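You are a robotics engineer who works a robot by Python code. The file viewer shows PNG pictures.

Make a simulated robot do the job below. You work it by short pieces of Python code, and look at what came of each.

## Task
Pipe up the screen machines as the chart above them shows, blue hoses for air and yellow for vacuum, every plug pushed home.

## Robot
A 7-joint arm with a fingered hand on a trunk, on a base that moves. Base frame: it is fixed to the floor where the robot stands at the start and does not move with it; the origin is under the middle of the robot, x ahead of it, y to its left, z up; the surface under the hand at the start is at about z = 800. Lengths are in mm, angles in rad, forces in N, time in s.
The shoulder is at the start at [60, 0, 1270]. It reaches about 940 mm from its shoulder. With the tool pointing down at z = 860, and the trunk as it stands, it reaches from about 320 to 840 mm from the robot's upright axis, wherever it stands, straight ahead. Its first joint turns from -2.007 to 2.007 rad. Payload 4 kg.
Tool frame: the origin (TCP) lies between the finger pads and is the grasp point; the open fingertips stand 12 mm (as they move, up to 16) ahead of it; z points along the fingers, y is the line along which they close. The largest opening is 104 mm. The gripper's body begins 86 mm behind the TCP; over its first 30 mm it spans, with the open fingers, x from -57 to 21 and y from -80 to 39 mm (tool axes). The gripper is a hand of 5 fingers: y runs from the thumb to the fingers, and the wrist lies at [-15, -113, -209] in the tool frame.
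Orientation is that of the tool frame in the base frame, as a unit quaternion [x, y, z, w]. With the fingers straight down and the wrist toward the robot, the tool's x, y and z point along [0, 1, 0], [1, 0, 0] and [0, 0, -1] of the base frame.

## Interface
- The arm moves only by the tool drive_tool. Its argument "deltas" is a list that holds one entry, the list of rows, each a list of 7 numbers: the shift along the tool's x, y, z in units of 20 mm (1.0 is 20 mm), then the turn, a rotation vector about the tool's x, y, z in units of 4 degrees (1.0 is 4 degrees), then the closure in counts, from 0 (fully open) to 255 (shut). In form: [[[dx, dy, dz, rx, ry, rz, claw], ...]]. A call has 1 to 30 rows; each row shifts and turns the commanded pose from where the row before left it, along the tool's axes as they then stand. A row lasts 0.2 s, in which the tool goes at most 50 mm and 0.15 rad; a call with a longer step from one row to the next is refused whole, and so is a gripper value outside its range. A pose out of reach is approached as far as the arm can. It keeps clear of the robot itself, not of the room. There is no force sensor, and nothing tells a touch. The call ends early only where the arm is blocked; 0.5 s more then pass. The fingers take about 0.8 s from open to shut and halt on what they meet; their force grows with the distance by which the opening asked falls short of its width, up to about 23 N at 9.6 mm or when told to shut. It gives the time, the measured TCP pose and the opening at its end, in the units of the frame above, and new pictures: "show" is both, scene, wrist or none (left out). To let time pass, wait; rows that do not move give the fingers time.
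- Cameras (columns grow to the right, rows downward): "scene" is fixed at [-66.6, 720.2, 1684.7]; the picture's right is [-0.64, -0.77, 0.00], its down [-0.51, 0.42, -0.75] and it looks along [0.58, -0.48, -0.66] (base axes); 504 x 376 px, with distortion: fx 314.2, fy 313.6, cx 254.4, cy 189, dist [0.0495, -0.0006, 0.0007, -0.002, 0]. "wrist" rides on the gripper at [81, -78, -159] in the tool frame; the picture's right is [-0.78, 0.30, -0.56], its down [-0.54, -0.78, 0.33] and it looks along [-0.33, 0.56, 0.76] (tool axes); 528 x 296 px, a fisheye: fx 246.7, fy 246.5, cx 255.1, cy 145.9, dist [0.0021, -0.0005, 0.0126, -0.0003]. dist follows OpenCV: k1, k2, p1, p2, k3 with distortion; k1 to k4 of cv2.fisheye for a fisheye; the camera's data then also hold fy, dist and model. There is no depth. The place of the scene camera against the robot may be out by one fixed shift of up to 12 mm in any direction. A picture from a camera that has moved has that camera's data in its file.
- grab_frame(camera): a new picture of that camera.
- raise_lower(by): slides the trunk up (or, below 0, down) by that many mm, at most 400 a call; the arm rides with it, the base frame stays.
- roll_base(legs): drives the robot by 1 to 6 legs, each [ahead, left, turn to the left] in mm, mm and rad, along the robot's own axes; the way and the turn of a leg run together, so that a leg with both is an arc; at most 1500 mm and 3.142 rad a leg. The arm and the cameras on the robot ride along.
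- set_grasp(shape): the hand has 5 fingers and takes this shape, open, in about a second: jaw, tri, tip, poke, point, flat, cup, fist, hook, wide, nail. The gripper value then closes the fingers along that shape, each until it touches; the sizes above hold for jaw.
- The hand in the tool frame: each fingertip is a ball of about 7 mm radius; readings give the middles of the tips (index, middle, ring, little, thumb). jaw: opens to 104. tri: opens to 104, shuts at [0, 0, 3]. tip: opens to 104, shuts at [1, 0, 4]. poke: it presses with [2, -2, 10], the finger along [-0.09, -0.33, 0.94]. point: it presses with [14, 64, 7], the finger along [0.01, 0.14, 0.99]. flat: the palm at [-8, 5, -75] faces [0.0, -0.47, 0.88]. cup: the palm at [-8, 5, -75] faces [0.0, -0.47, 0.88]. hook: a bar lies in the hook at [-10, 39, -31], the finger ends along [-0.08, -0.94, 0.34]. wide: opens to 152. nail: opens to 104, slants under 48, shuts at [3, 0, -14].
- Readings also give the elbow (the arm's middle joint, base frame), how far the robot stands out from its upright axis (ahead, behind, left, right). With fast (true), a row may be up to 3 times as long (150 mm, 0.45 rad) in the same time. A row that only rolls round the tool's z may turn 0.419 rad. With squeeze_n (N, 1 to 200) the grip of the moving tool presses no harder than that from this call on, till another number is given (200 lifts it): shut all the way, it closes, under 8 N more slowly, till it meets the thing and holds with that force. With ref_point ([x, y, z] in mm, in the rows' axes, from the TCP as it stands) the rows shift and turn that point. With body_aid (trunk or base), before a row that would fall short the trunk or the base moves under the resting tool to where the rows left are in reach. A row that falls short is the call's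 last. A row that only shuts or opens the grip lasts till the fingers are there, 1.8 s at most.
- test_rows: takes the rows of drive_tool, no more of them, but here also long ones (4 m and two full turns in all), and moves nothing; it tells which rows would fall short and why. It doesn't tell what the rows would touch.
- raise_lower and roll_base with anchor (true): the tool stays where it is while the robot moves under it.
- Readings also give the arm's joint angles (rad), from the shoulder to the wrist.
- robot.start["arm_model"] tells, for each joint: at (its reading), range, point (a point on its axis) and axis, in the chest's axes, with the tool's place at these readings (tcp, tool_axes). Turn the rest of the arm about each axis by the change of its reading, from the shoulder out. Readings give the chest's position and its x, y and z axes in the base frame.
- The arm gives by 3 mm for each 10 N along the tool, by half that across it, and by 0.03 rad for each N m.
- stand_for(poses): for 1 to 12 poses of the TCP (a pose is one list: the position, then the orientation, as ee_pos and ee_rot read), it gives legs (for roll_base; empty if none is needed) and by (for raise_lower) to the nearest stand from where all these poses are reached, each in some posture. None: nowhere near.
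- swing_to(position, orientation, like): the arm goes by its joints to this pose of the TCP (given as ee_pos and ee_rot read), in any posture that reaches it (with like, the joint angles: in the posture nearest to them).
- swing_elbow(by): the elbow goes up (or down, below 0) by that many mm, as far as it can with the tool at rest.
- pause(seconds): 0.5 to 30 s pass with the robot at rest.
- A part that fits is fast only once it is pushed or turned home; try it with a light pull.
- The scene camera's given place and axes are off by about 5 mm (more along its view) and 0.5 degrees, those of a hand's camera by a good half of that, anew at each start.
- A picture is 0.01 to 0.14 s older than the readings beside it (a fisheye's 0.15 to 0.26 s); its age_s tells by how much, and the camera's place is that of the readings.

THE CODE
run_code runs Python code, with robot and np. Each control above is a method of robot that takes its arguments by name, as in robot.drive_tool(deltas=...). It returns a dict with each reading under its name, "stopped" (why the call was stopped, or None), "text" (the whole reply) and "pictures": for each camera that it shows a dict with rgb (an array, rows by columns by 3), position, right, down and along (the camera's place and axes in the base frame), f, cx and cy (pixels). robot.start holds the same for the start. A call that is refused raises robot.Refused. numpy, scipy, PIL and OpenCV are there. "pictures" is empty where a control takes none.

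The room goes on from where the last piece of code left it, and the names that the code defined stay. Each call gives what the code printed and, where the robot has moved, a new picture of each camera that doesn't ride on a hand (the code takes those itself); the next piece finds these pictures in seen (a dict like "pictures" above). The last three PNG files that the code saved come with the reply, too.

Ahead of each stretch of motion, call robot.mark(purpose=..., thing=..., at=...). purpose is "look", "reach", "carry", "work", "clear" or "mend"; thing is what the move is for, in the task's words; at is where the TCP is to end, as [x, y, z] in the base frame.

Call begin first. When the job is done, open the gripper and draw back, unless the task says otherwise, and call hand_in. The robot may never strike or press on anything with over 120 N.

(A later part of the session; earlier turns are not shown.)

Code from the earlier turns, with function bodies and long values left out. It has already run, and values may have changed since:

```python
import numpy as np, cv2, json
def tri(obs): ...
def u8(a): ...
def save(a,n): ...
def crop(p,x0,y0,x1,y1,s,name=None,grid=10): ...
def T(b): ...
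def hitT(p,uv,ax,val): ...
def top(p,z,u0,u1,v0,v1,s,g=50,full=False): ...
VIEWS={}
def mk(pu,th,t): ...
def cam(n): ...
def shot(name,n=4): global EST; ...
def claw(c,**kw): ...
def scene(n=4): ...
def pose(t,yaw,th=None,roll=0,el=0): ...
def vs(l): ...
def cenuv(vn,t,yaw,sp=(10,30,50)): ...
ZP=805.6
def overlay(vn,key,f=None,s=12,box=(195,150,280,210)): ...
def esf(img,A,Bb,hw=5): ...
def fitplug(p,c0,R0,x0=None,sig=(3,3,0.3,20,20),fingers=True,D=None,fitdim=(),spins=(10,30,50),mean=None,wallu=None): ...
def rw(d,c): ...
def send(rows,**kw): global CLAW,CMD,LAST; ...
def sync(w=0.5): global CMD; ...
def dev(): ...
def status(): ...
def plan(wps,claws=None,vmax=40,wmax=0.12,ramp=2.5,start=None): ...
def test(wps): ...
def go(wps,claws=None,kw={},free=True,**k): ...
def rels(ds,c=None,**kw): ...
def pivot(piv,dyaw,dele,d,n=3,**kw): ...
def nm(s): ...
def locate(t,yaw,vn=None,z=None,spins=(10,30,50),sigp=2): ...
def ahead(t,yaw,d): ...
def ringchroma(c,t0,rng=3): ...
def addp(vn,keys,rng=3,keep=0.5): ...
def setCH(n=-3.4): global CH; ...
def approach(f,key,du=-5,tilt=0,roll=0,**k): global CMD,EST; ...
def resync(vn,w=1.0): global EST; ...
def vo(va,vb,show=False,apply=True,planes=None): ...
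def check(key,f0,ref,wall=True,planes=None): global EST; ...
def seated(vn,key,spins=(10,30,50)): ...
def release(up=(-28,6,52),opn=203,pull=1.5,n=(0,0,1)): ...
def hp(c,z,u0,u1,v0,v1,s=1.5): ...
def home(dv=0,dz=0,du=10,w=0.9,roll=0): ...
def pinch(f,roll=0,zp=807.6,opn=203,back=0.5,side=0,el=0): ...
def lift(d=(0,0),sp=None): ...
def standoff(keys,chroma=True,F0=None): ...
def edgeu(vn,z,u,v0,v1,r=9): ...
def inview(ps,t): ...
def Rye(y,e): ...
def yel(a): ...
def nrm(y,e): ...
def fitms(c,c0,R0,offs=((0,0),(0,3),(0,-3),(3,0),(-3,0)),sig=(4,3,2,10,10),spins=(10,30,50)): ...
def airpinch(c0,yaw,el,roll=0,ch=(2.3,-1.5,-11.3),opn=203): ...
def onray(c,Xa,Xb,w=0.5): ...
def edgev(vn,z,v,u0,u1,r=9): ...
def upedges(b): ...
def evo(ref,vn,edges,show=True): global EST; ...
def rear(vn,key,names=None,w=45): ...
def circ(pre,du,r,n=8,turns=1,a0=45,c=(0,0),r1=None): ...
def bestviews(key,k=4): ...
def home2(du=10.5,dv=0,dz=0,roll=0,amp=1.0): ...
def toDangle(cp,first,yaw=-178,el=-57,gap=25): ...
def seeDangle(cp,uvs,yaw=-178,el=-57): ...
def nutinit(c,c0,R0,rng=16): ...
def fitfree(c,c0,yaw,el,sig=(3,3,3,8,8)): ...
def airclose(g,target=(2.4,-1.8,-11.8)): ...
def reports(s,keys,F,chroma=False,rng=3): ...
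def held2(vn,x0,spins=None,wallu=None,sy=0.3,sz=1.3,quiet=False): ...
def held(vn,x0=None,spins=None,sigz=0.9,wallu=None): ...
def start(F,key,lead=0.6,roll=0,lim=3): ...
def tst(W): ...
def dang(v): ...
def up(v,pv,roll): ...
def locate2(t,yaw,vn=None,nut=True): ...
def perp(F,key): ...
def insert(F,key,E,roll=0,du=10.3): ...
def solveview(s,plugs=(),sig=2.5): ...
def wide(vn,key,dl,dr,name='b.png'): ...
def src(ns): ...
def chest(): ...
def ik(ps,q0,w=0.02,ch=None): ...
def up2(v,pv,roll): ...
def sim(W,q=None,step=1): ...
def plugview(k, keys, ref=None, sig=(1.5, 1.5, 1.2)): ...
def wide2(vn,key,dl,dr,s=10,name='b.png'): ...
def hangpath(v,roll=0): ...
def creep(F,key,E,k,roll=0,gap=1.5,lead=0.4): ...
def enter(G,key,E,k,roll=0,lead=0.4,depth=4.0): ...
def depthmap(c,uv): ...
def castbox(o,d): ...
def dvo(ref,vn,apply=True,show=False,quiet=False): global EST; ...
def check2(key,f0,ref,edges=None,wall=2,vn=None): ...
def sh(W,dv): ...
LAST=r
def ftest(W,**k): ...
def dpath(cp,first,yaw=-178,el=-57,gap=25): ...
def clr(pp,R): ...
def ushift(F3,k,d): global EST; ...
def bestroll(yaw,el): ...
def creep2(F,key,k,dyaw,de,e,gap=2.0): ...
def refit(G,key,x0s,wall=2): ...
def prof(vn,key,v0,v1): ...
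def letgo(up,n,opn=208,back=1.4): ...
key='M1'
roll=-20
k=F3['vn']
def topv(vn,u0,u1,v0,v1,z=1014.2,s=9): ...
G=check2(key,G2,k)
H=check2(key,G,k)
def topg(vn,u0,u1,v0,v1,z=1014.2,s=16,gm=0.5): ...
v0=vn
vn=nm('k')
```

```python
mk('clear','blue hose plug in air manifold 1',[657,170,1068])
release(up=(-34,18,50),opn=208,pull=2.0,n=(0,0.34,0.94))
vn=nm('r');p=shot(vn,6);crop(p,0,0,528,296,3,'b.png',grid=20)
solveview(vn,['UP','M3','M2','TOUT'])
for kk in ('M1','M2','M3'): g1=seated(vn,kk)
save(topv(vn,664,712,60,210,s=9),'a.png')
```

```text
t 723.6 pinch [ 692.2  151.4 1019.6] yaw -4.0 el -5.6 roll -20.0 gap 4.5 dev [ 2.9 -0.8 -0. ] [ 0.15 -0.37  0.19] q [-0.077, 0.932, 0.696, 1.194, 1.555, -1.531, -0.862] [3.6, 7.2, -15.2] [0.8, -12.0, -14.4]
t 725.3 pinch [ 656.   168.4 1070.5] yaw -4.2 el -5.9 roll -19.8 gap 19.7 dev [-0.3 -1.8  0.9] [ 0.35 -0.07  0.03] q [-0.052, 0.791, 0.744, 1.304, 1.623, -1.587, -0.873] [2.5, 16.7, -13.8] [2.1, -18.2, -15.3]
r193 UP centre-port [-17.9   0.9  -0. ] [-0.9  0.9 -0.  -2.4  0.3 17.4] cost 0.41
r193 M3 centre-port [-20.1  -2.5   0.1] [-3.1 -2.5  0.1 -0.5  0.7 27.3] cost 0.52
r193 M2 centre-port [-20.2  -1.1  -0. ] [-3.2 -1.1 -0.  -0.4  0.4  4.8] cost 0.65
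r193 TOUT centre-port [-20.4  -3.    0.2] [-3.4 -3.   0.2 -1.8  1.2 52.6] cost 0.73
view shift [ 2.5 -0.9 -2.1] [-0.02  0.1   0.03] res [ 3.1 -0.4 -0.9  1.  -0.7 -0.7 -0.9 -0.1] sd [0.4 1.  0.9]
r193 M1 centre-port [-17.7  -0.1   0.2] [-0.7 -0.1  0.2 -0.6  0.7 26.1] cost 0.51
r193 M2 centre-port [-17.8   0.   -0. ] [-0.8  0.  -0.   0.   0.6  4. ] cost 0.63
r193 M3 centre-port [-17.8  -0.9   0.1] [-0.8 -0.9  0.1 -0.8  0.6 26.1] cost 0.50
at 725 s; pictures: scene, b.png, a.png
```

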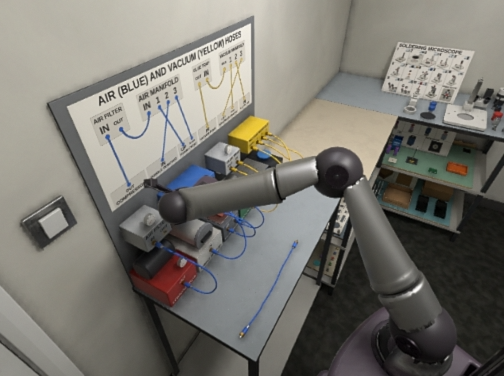

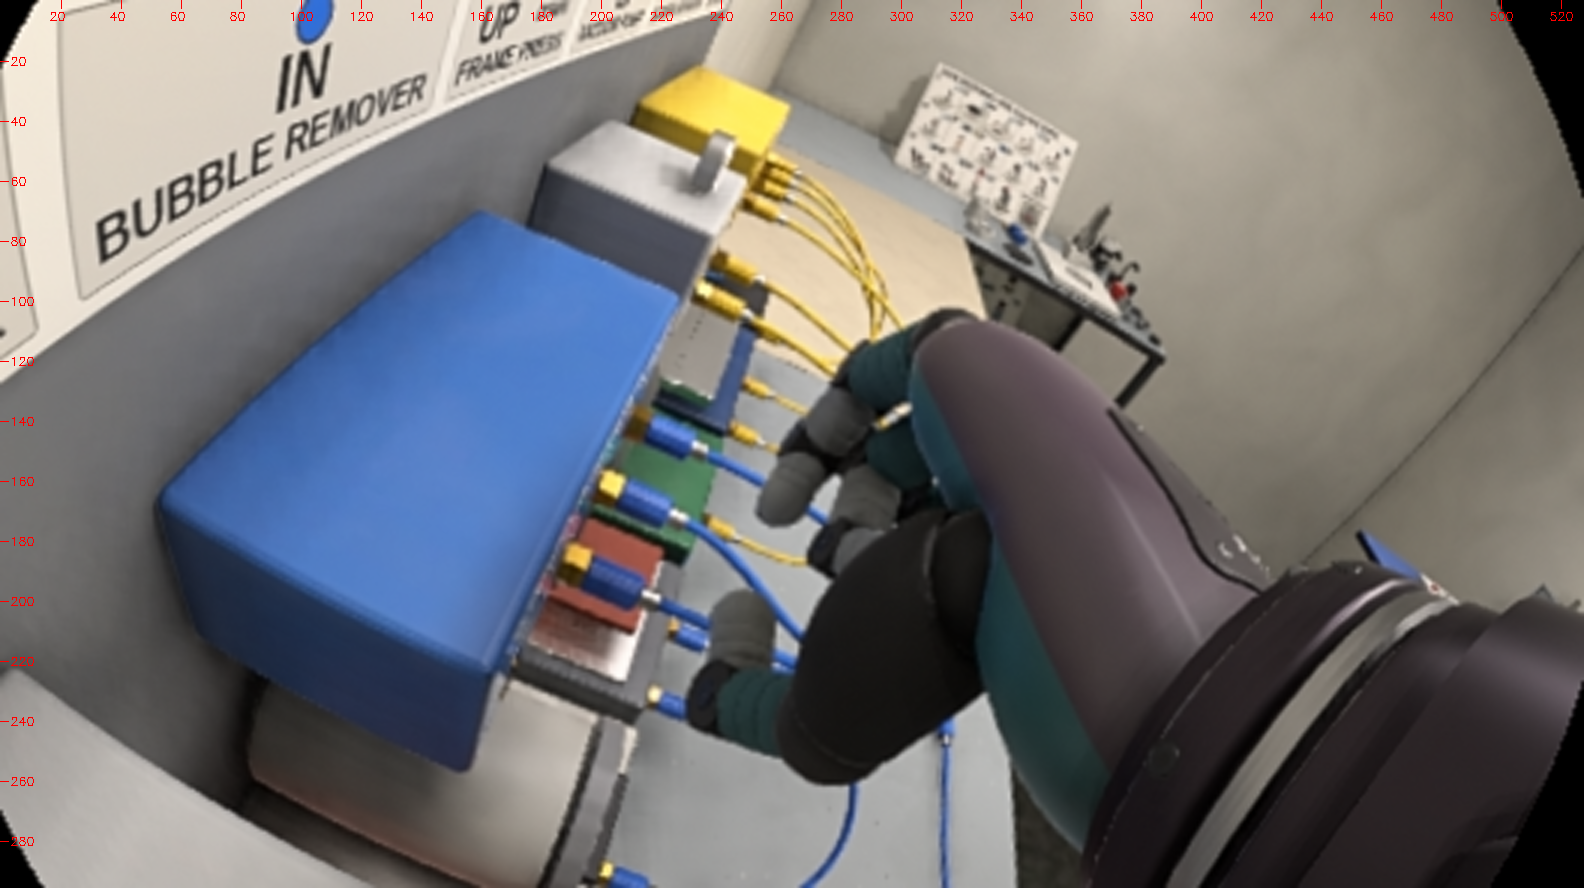

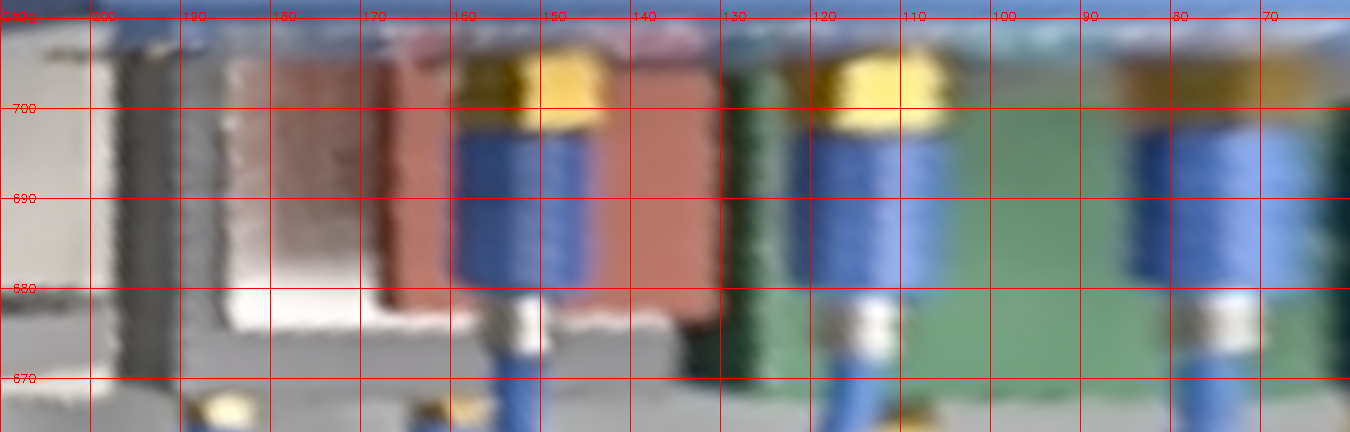

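```python
p=scene(8);crop(p,175,235,310,350,9,'a.png',grid=5)
for uv in [(216.5,284),(214,290),(205,293.5)]: print(hitT(p,uv,1,336).round(0))
print(hitT(p,(244,330),2,ZP).round(1),hitT(p,(294,244.5),2,ZP).round(1),hitT(p,(240,336.3),2,ZP).round(1))
t0=hitT(p,(244,330),2,ZP)[:2]
Wr=[pose([575,208,1074],10,el=-3,roll=-13),pose([468,282,992],50,roll=-4),pose([424,338,885],84),pose([*t0,829],90)]
print(ftest(Wr,vmax=38,wmax=0.13),len(plan(Wr,vmax=38,wmax=0.13)[0]))
v=196.7
Wl=[pose([*t0,807.6],90),pose([*t0,830],90),pose([425,358,930],72,el=10),pose([440,370,1060],45,el=17),pose([455,v+180,1158],25,el=20)]
Wm=[pose([482,v+130,1140],18,el=16,roll=-5),pose([543,v+60,1064],8,el=8,roll=-13),pose([592,v+13,1027],2,el=0,roll=-18),pose([630,v-3,1018],-1,el=-3,roll=-20)]
print(ftest(Wr+Wl+Wm,vmax=38,wmax=0.13))
```

```text
[510. 336. 947.]
[522. 336. 908.]
[559. 336. 861.]
[421.6 350.  805.6] [421.8   5.1 805.6] [422.5 370.1 805.6]
ok 17
ok
at 725 s; pictures: scene, a.png
```

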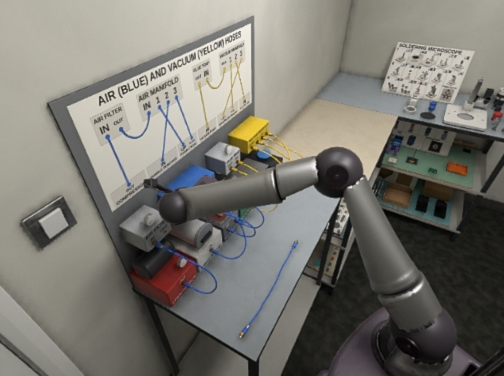

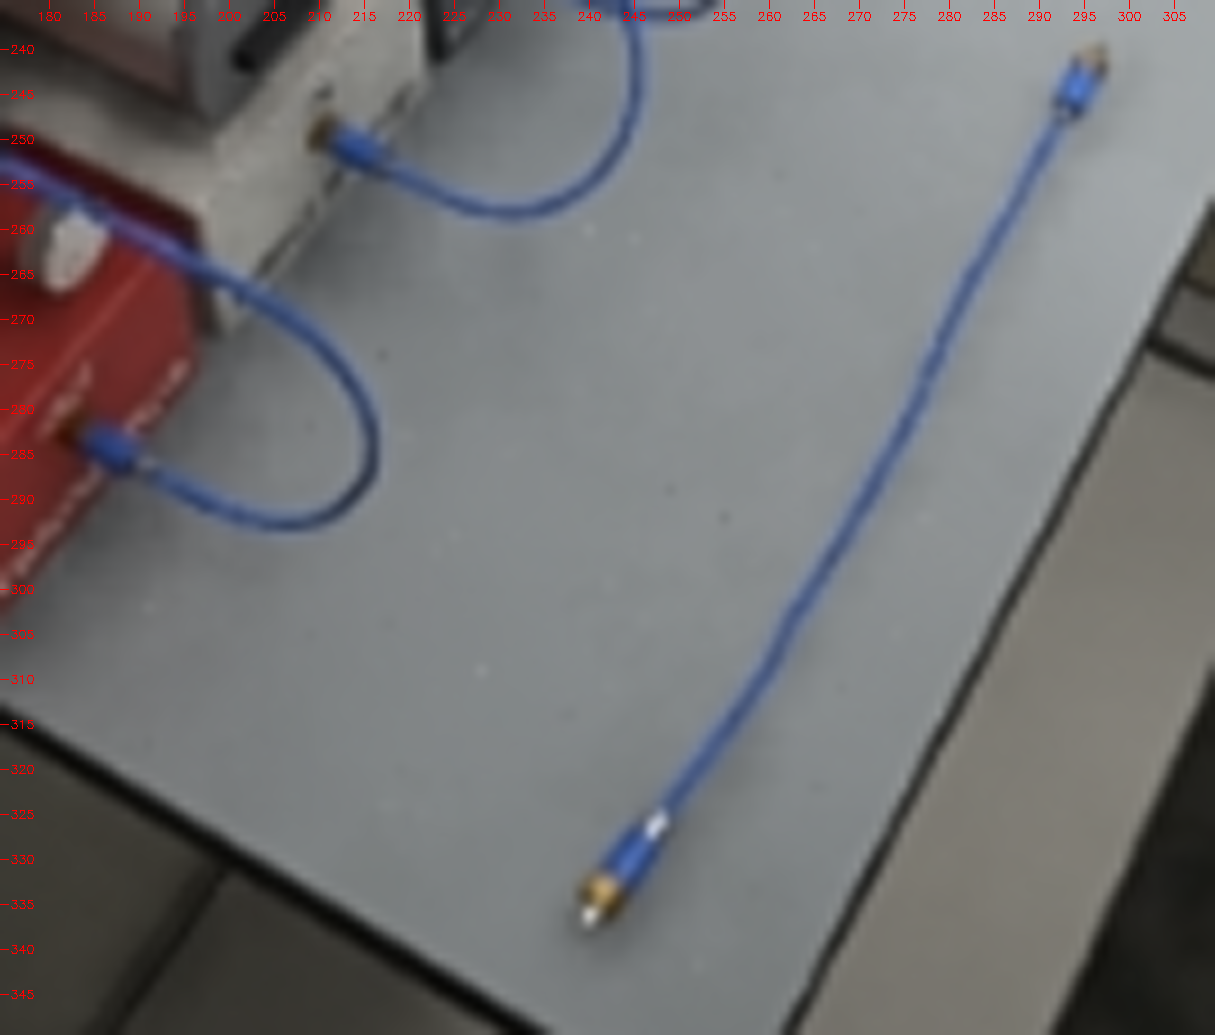

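```python
t0=np.array([420.5,349.])
Wr[-1]=pose([*t0,829],89)
mk('reach','last blue hose, left plug',[*t0,807.6])
go(Wr,[207]*4,vmax=38,wmax=0.13)
f=locate2(t0,88);print(f['t'],f['yaw'],f['cost']);crop(VIEWS[f['vn']],0,0,528,296,3,'b.png',grid=20)
```

```text
t 730.1 pinch [419.6 348.5 828.9] yaw 89.1 el -0.1 roll 0.0 gap 19.7 dev [-0.9 -0.5 -0.1] [-0.05  0.02  0.14] q [0.567, 0.981, 0.934, 2.384, 0.332, -0.524, -0.674] [2.5, 16.7, -13.8] [2.1, -18.2, -15.3]
h194 plug [420.8 348.  805.6] yaw 83.6 [-0.5  0.9 -0.  -4.4 -1.1 27. ] cost 0.14
[420.75471353 348.02359476 805.59090806] 83.64460689430157 0.13996787363103275
at 730 s; pictures: scene, a.png, b.png
```

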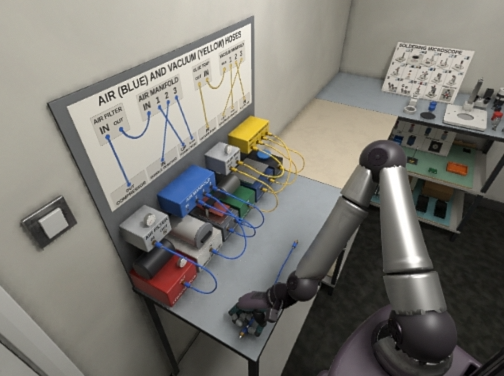

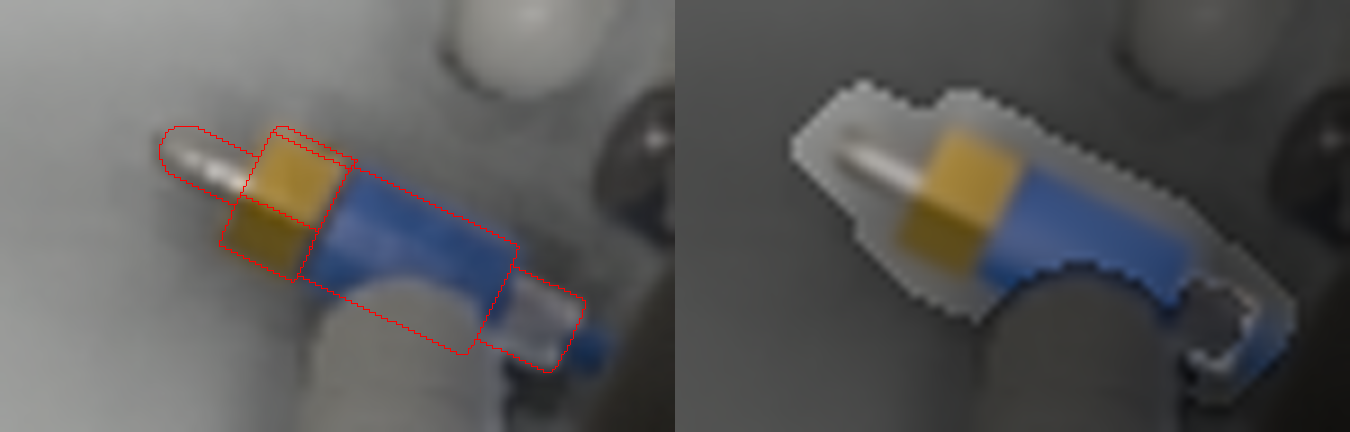

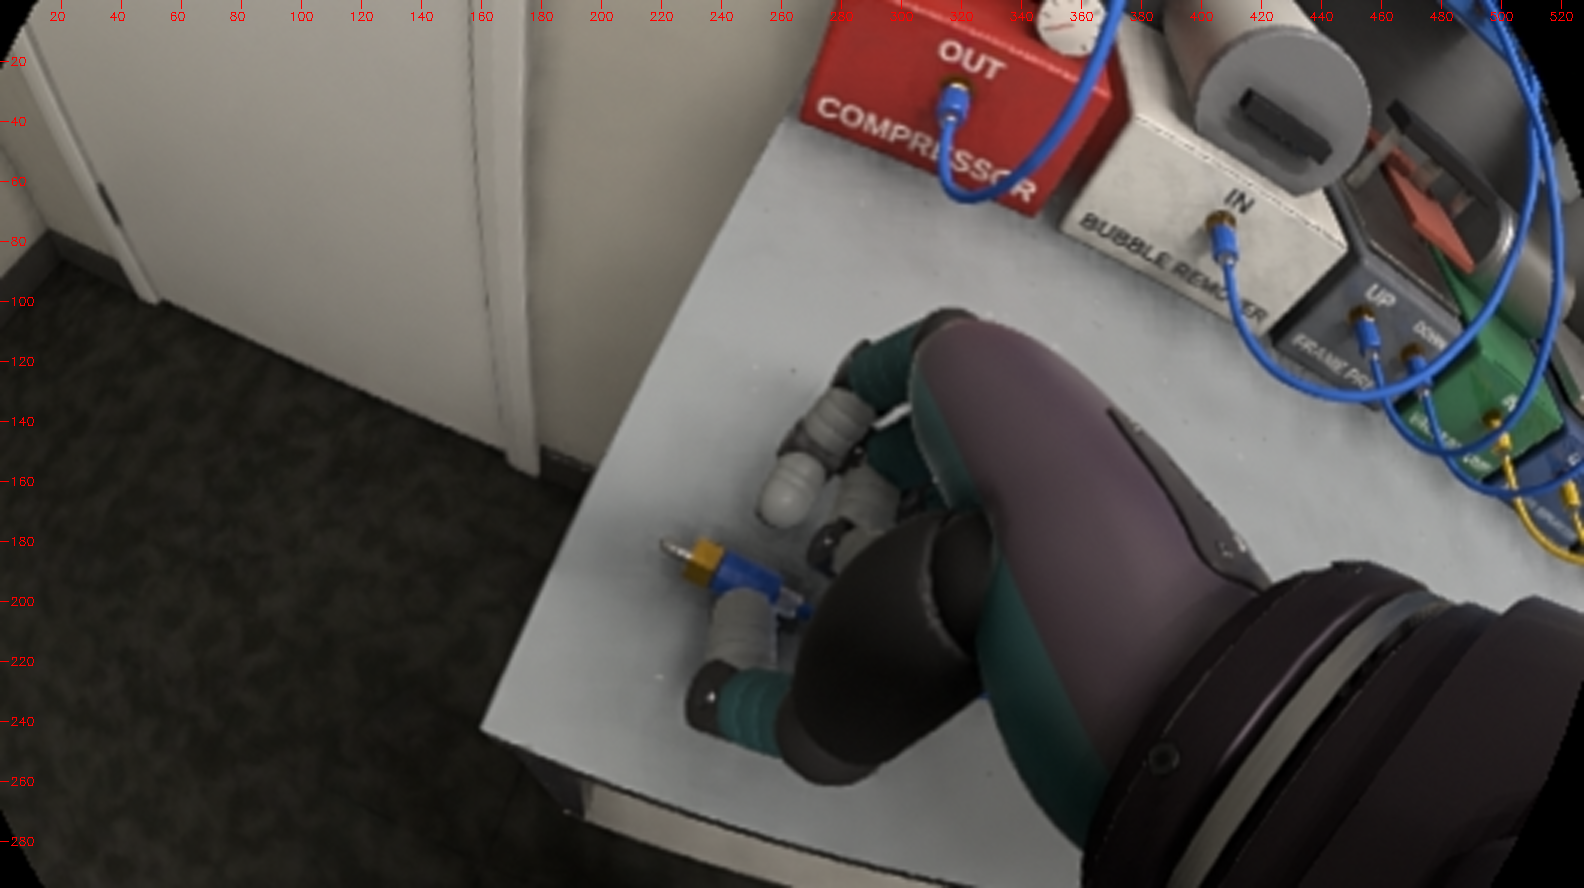

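```python
pinch(f,opn=207,back=1.0)
F=lift((0,0))
print(LAST['finger_gap'])
sync(1.0)
Wl=[pose([426,356,930],68,el=10),pose([440,368,1060],43,el=17),pose([455,v+180,1158],25,el=20)]
print(ftest(Wl+Wm,vmax=28,ramp=3))
```

```text
t 731.3 pinch [421.7 346.  808. ] yaw 83.5 el 0.2 roll 0.0 gap 19.8 dev [ 1.1 -1.   0.4] [ 0.19 -0.01 -0.19] q [0.534, 1.091, 0.902, 2.386, 0.314, -0.682, -0.641] [2.5, 16.7, -13.8] [3.0, -18.6, -15.3]
t 732.2 pinch [422.3 346.3 807.6] yaw 83.5 el 0.0 roll 0.0 gap 10.9 dev [ 1.7 -0.8  0. ] [ 0.03  0.02 -0.18] q [0.532, 1.091, 0.902, 2.384, 0.314, -0.686, -0.641] [2.0, 10.0, -14.0] [2.4, -15.0, -15.1]
t 733.4 pinch [421.6 347.2 826. ] yaw 83.5 el 0.0 roll 0.0 gap 8.0 dev [ 1.   0.1 -3.6] [ 0.03  0.02 -0.18] q [0.546, 1.005, 0.942, 2.403, 0.374, -0.637, -0.628] [3.6, 9.8, -13.7] [2.7, -12.7, -16.4]
c195 x [-0.9 -0.7  0.2  0.2 -0.3 34.9] ym -0.6 cost 0.21 tip [422.4 373.5 823.4] centre [419.6 347.6 823.5] yaw 83.7 el -0.3
8.0
ok
at 733 s; pictures: scene, a.png
```

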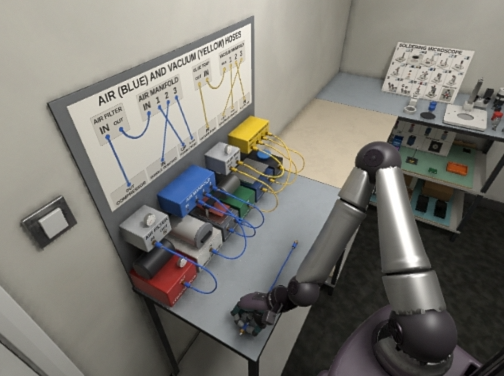

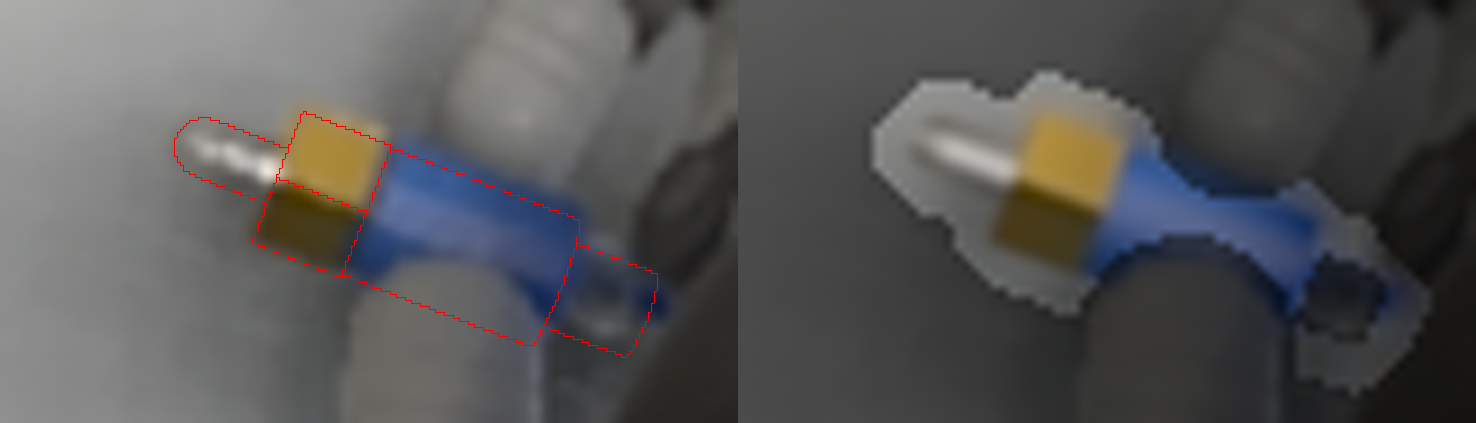

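```python
import types
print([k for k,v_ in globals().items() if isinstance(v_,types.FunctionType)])
print(robot.start['arm_model']);print({k:LAST[k] for k in LAST if k not in('text','pictures')})
```

```text
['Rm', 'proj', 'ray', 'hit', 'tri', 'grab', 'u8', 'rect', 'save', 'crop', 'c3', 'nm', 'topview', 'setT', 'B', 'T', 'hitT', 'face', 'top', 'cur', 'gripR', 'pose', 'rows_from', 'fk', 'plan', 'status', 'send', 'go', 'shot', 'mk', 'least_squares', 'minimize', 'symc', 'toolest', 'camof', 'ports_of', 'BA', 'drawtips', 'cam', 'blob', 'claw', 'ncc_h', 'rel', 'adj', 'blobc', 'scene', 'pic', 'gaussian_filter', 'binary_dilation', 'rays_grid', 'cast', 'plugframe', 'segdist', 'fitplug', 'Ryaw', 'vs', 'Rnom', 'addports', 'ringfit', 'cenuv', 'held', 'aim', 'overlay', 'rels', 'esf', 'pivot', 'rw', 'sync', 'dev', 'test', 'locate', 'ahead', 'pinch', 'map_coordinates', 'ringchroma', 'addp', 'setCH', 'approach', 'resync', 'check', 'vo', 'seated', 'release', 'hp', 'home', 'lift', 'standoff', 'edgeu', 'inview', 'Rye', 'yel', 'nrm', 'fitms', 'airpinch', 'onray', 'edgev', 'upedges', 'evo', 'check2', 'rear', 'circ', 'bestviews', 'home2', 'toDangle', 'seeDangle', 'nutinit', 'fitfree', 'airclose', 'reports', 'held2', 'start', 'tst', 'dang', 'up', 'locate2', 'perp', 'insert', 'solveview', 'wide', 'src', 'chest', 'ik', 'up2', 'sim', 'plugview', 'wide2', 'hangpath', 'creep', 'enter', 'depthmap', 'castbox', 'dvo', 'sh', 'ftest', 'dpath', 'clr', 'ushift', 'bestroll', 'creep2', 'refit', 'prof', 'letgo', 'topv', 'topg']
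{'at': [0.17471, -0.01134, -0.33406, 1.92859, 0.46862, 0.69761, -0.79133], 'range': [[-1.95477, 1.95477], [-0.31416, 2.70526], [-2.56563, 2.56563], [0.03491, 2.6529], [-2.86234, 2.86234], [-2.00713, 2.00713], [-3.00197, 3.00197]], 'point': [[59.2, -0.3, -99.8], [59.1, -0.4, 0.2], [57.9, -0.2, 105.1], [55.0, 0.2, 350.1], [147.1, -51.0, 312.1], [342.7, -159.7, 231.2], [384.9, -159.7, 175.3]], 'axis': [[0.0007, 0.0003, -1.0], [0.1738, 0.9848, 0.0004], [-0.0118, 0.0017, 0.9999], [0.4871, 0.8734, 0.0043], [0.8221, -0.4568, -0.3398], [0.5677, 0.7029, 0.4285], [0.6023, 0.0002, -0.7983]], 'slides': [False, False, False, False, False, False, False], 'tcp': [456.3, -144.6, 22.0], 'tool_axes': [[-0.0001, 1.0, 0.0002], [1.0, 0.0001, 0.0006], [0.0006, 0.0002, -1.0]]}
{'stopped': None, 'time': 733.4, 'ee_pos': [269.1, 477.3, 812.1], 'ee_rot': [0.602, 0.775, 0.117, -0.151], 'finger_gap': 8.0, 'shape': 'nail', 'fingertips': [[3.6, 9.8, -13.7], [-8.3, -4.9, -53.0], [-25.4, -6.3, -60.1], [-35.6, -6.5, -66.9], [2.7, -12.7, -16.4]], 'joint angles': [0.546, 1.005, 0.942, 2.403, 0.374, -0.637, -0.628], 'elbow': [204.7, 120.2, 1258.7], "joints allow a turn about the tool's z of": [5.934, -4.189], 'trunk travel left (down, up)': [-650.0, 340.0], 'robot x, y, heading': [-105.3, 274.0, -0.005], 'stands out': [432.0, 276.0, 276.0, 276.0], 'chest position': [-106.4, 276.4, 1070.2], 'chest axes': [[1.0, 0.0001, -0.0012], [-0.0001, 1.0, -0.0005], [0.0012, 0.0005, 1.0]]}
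at 733 s; pictures: none, as the robot has not moved
```

```python
sim(Wl+Wm)
```

```text
[422. 348. 838.] 82 [ 0.54  0.96  0.95  2.41  0.37 -0.63 -0.56] 0.0 elbow [ 230.   49. 1272.]
[423. 351. 872.] 77 [ 0.53  0.78  0.97  2.45  0.37 -0.58 -0.33] 0.0 elbow [ 209.   83. 1318.]
[426. 356. 928.] 68 [ 0.5   0.45  1.    2.49  0.35 -0.46  0.11] 0.0 elbow [ 153.  159. 1385.]
[431. 361. 983.] 58 [ 0.44  0.09  1.02  2.49  0.52 -0.29  0.38] 0.0 elbow [  75.  253. 1419.]
[ 437.  366. 1037.] 47 [ 0.4  -0.21  1.01  2.42  1.44 -0.12 -0.2 ] 0.0 elbow [   2.  325. 1413.]
[ 443.  371. 1093.] 38 [ 0.19 -0.31  0.86  2.31  2.4  -0.32 -0.99] 0.1 elbow [ -38.  332. 1403.]
[ 450.  376. 1148.] 29 [ 0.03 -0.31  0.78  2.16  2.44 -0.61 -0.93] 0.1 elbow [ -46.  316. 1403.]
[ 468.  353. 1151.] 21 [-0.02 -0.18  0.79  2.08  2.22 -0.83 -0.7 ] 0.0 elbow [  -4.  295. 1415.]
[ 494.  310. 1127.] 16 [-0.   -0.    0.79  2.05  2.01 -0.96 -0.58] 0.0 elbow [  53.  275. 1420.]
[ 522.  278. 1089.] 11 [-0.02  0.23  0.78  1.99  1.82 -1.13 -0.46] 0.0 elbow [ 127.  248. 1412.]
[ 553.  246. 1054.] 7 [-0.02  0.45  0.77  1.89  1.7  -1.29 -0.44] 0.0 elbow [ 196.  224. 1386.]
[ 590.  211. 1028.] 2 [-0.01  0.65  0.76  1.72  1.62 -1.43 -0.54] 0.0 elbow [ 252.  202. 1350.]
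[ 619.  197. 1020.] 0 [-0.03  0.76  0.76  1.57  1.57 -1.51 -0.62] 0.0 elbow [ 282.  196. 1324.]
[ 630.  194. 1018.] -1 [-0.04  0.8   0.76  1.51  1.56 -1.53 -0.65] 0.0 elbow [ 292.  195. 1314.]
at 733 s; pictures: none, as the robot has not moved
```

```python
Wl=[pose([430,350,895],55,el=2),pose([450,358,1010],24,el=7),pose([468,v+176,1150],12,el=12)]
Wm=[pose([492,v+128,1134],10,el=10,roll=-5),pose([546,v+60,1064],6,el=5,roll=-13),pose([592,v+13,1027],2,el=0,roll=-18),pose([630,v-3,1018],-1,el=-3,roll=-20)]
sim(Wl+Wm);print(ftest(Wl+Wm,vmax=28,ramp=3))
```

```text
[422. 347. 831.] 81 [ 0.53  0.99  0.95  2.41  0.4  -0.67 -0.6 ] 0.0 elbow [ 237.   46. 1262.]
[424. 348. 845.] 74 [ 0.48  0.92  0.96  2.44  0.48 -0.74 -0.47] 0.0 elbow [ 239.   68. 1284.]
[427. 349. 873.] 63 [ 0.37  0.75  0.99  2.46  0.71 -0.81 -0.3 ] 0.0 elbow [ 232.  115. 1326.]
[431. 350. 905.] 52 [ 0.26  0.57  1.01  2.45  1.   -0.81 -0.2 ] 0.0 elbow [ 207.  165. 1365.]
[438. 353. 943.] 41 [ 0.17  0.39  1.03  2.4   1.34 -0.81 -0.2 ] 0.0 elbow [ 169.  206. 1394.]
[446. 356. 987.] 29 [ 0.11  0.25  1.04  2.3   1.69 -0.86 -0.29] 0.0 elbow [ 132.  235. 1409.]
[ 453.  361. 1040.] 22 [ 0.1   0.12  1.05  2.19  1.98 -0.93 -0.44] 0.0 elbow [  90.  257. 1418.]
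[ 458.  367. 1099.] 18 [ 0.12 -0.02  1.04  2.07  2.19 -0.99 -0.62] 0.0 elbow [  49.  277. 1420.]
[ 470.  372. 1150.] 12 [ 0.09 -0.    1.05  1.92  2.23 -1.17 -0.62] 0.0 elbow [  53.  275. 1420.]
[ 494.  321. 1132.] 10 [ 0.14  0.11  1.04  1.93  2.06 -1.21 -0.59] 0.0 elbow [  89.  255. 1418.]
[ 522.  284. 1095.] 8 [ 0.14  0.33  1.03  1.91  1.84 -1.32 -0.5 ] 0.0 elbow [ 153.  221. 1402.]
[ 552.  249. 1058.] 5 [ 0.13  0.55  1.02  1.85  1.64 -1.45 -0.47] 0.0 elbow [ 215.  188. 1369.]
[ 588.  212. 1029.] 2 [ 0.13  0.75  1.    1.72  1.5  -1.58 -0.54] 0.0 elbow [ 265.  161. 1326.]
[ 619.  197. 1020.] 0 [ 0.1   0.87  0.99  1.57  1.43 -1.65 -0.63] 0.0 elbow [ 294.  155. 1295.]
[ 630.  194. 1018.] -1 [ 0.08  0.91  0.99  1.51  1.41 -1.67 -0.67] 0.0 elbow [ 303.  156. 1285.]
ok
at 733 s; pictures: scene
```

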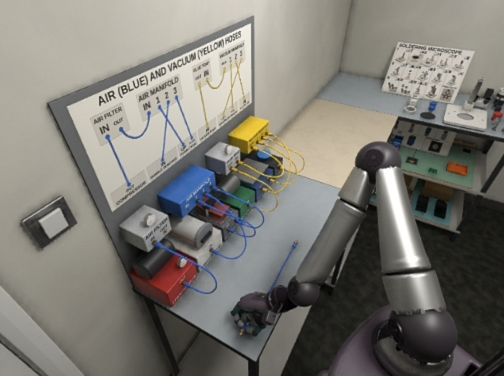

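```python
key='MIN';roll=-20
mk('carry','last blue hose to air manifold IN',[630,v-3,1018])
claw(255,squeeze_n=20)
assert LAST['finger_gap']>3
Wl[-1]=pose([468,v+176,1146],12,el=12)
go(Wl,[255]*3,kw=dict(squeeze_n=20),vmax=24,wmax=0.11,ramp=3.5)
p=scene(1);crop(p,150,200,330,376,6,'a.png',grid=10)
c=shot(nm('c'),1);crop(c,0,0,528,296,3,'b.png',grid=20)
```

```text
t 734.2 pinch [421.8 347.  826.1] yaw 83.5 el 0.0 roll 0.0 gap 6.3 dev [-0.1 -0.3 -0.6] [-0.01  0.05  0.01] q [0.546, 1.004, 0.942, 2.403, 0.374, -0.637, -0.628] [3.8, 8.7, -13.8] [2.7, -12.7, -16.4]
t 738.5 pinch [ 467.1  372.3 1147.8] yaw 12.1 el 12.0 roll 0.0 gap 5.7 dev [-0.9 -0.4  1.8] [0.02 0.04 0.07] q [0.508, 0.363, 1.735, 1.93, 1.927, -1.484, -0.433] [3.8, 8.7, -13.8] [3.1, -12.6, -16.0]
at 740 s; pictures: scene, a.png, b.png
```

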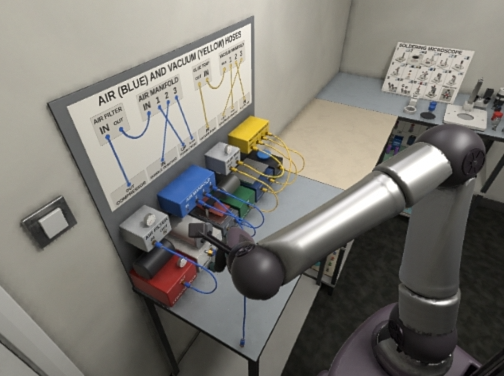

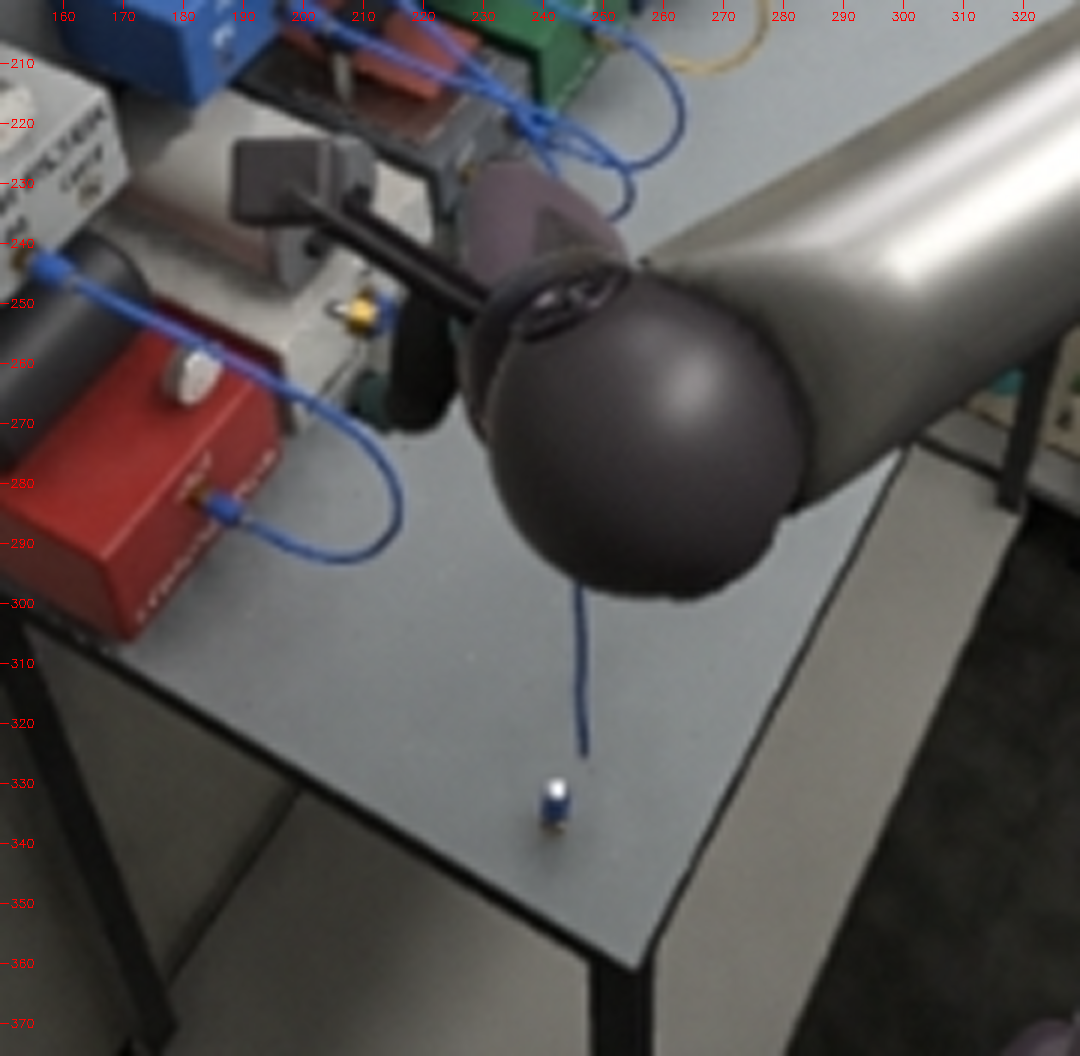

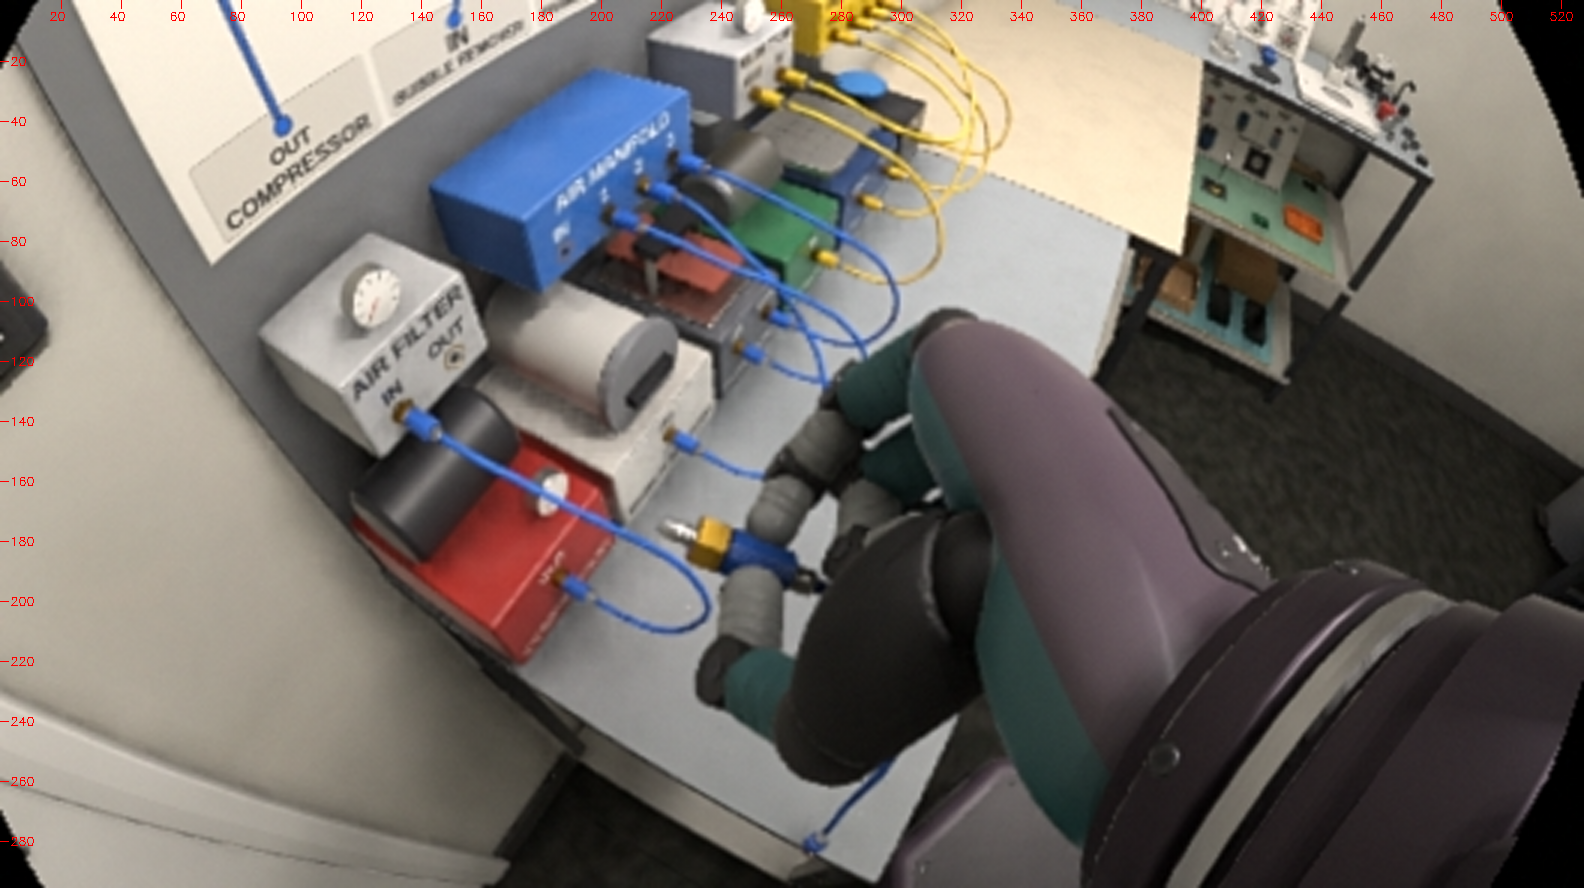

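```python
ims=[];ims2=[]
for i in range(6):
    q=robot.grab_frame(camera='scene');a=q['pictures']['scene']['rgb'];ims.append(cv2.resize(a[290:370,210:280],None,fx=3.5,fy=3.5,interpolation=cv2.INTER_CUBIC))
    q2=robot.grab_frame(camera='wrist');a=q2['pictures']['wrist']['rgb'];ims2.append(cv2.resize(a[216:296,240:310],None,fx=3.5,fy=3.5,interpolation=cv2.INTER_CUBIC));print(q.get('time'),q2.get('time'))
save(np.vstack([np.hstack(ims),np.hstack(ims2)]),'a.png')
```

```text
None None
None None
None None
None None
None None
None None
at 742 s; pictures: a.png
```

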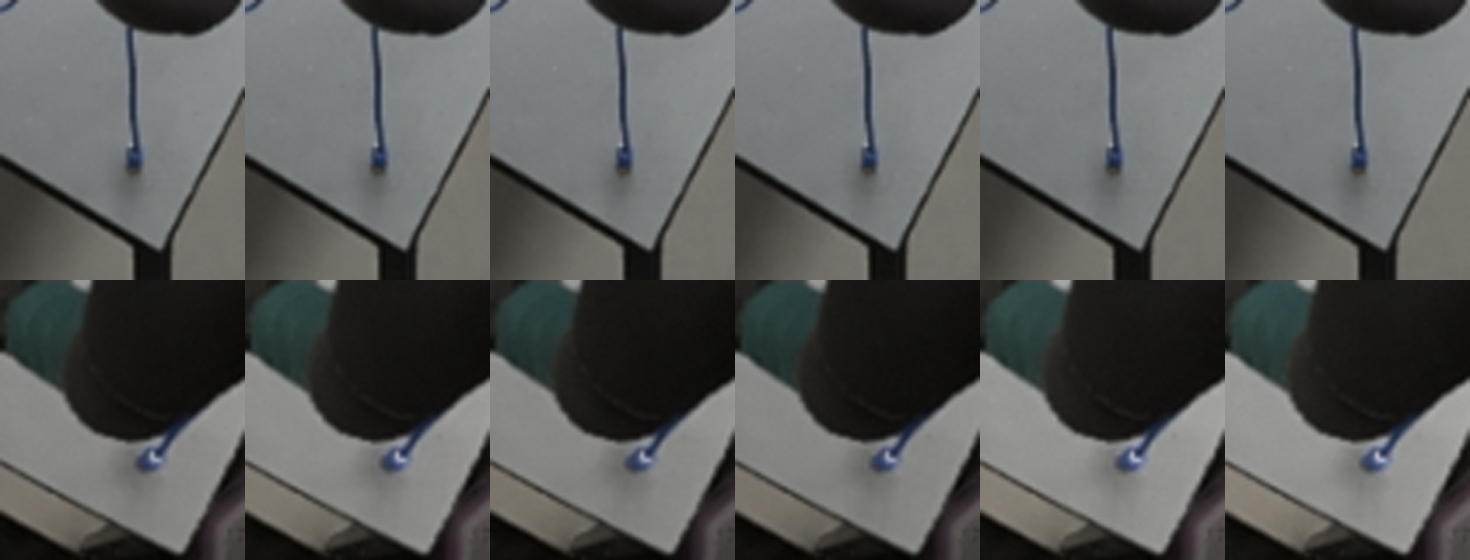

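```python
ps_=scene(1);c=shot(nm('c'),1)
save(np.hstack([cv2.resize(ps_['rgb'][290:370,210:280].astype(np.uint8),None,fx=7,fy=7,interpolation=cv2.INTER_CUBIC),cv2.resize(c['rgb'][216:296,240:310].astype(np.uint8),None,fx=7,fy=7,interpolation=cv2.INTER_CUBIC)]),'a.png')
X,e=tri([(ps_,(247.8,334.8)),(c,(282.5,267.5))]);print(T(X).round(0),e)
```

```text
[400. 364. 827.] [array([ 0.2, -0.1]), array([-0.3,  0.1])]
at 742 s; pictures: a.png
```

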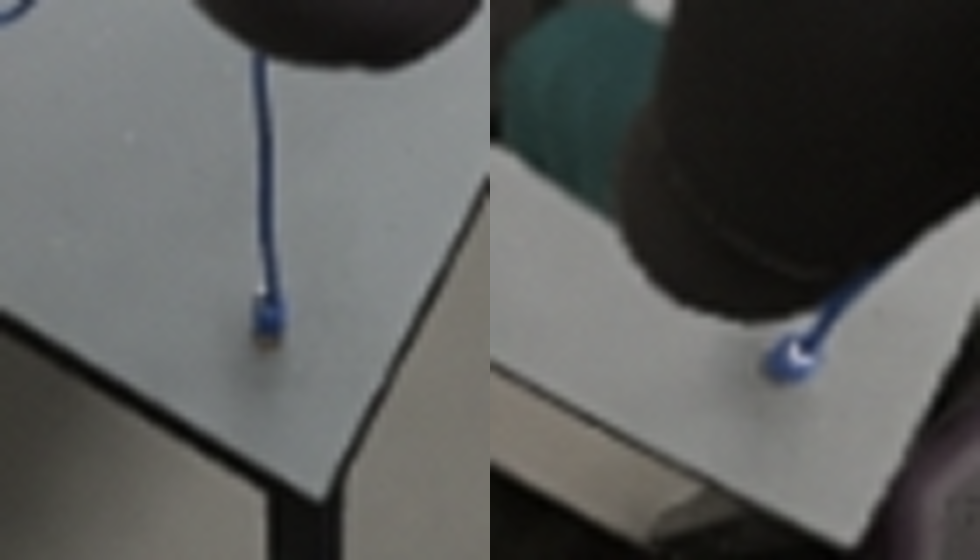

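```python
sync(1.0)
Wm=[pose([484,322,1152],10,el=12,roll=-3),pose([506,272,1146],8,el=10,roll=-7),pose([552,232,1085],5,el=5,roll=-14),pose([594,206,1032],2,el=0,roll=-18),pose([630,v-3,1018],-1,el=-3,roll=-20)]
print(ftest(Wm,vmax=20,ramp=3))
go(Wm,[255]*5,kw=dict(squeeze_n=20),vmax=20,wmax=0.11,ramp=3)
print(LAST['finger_gap'])
s=nm('s');p=shot(s,6);crop(p,0,0,528,296,3,'b.png',grid=20)
k_=addp(s,['MIN'],rng=4,keep=0.92)
solveview(s,['M1','M2','M3','UP','BUB'])
F2=held(s,F['x'],spins=(10,30,50));save(vs([F2['img'],k_]),'a.png');resync(s)
```

```text
ok
t 747.6 pinch [ 630.6  195.5 1017.4] yaw -0.8 el -2.6 roll -20.2 gap 5.5 dev [ 0.6  1.8 -0.6] [-0.23 -0.37  0.22] q [0.07, 0.892, 0.972, 1.518, 1.422, -1.662, -0.654] [3.9, 8.0, -13.9] [3.4, -11.9, -14.7]
5.5
s198 MIN 0.81 [ 1.1 -0.1]
s198 M1 centre-port [-17.8  -0.7   0.1] [-0.8 -0.7  0.1 -1.4  0.7 22.6] cost 0.41
s198 M2 centre-port [-17.7  -0.1  -0.1] [-0.7 -0.1 -0.1 -1.3  2.  59. ] cost 0.39
s198 M3 centre-port [-17.4  -1.    0.1] [-0.4 -1.   0.1 -0.8  0.2 26.8] cost 0.44
s198 UP centre-port [-16.5   0.9   0. ] [ 0.5  0.9  0.  -2.1  0.3 74.1] cost 0.17
s198 BUB centre-port [-16.8   1.9   0.1] [ 0.2  1.9  0.1 -3.4  0.1 35.6] cost 0.29
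view shift [ 0.5 -1.  -0.9] [-0.06  0.12  0.  ] res [-1.5  0.2 -1.3  0.4 -0.1 -0.6  0.   0.7  1.6  0.3  1.8 -1.2] sd [0.4 0.6 0.5]
s198 x [-0.3 -0.4  1.8  1.1  2.  29.4] ym -0.0 cost 0.52 tip [ 657.9  195.8 1013.9] centre [ 631.9  195.4 1014.5] yaw 0.9 el -1.2
at 748 s; pictures: scene, b.png, a.png
```

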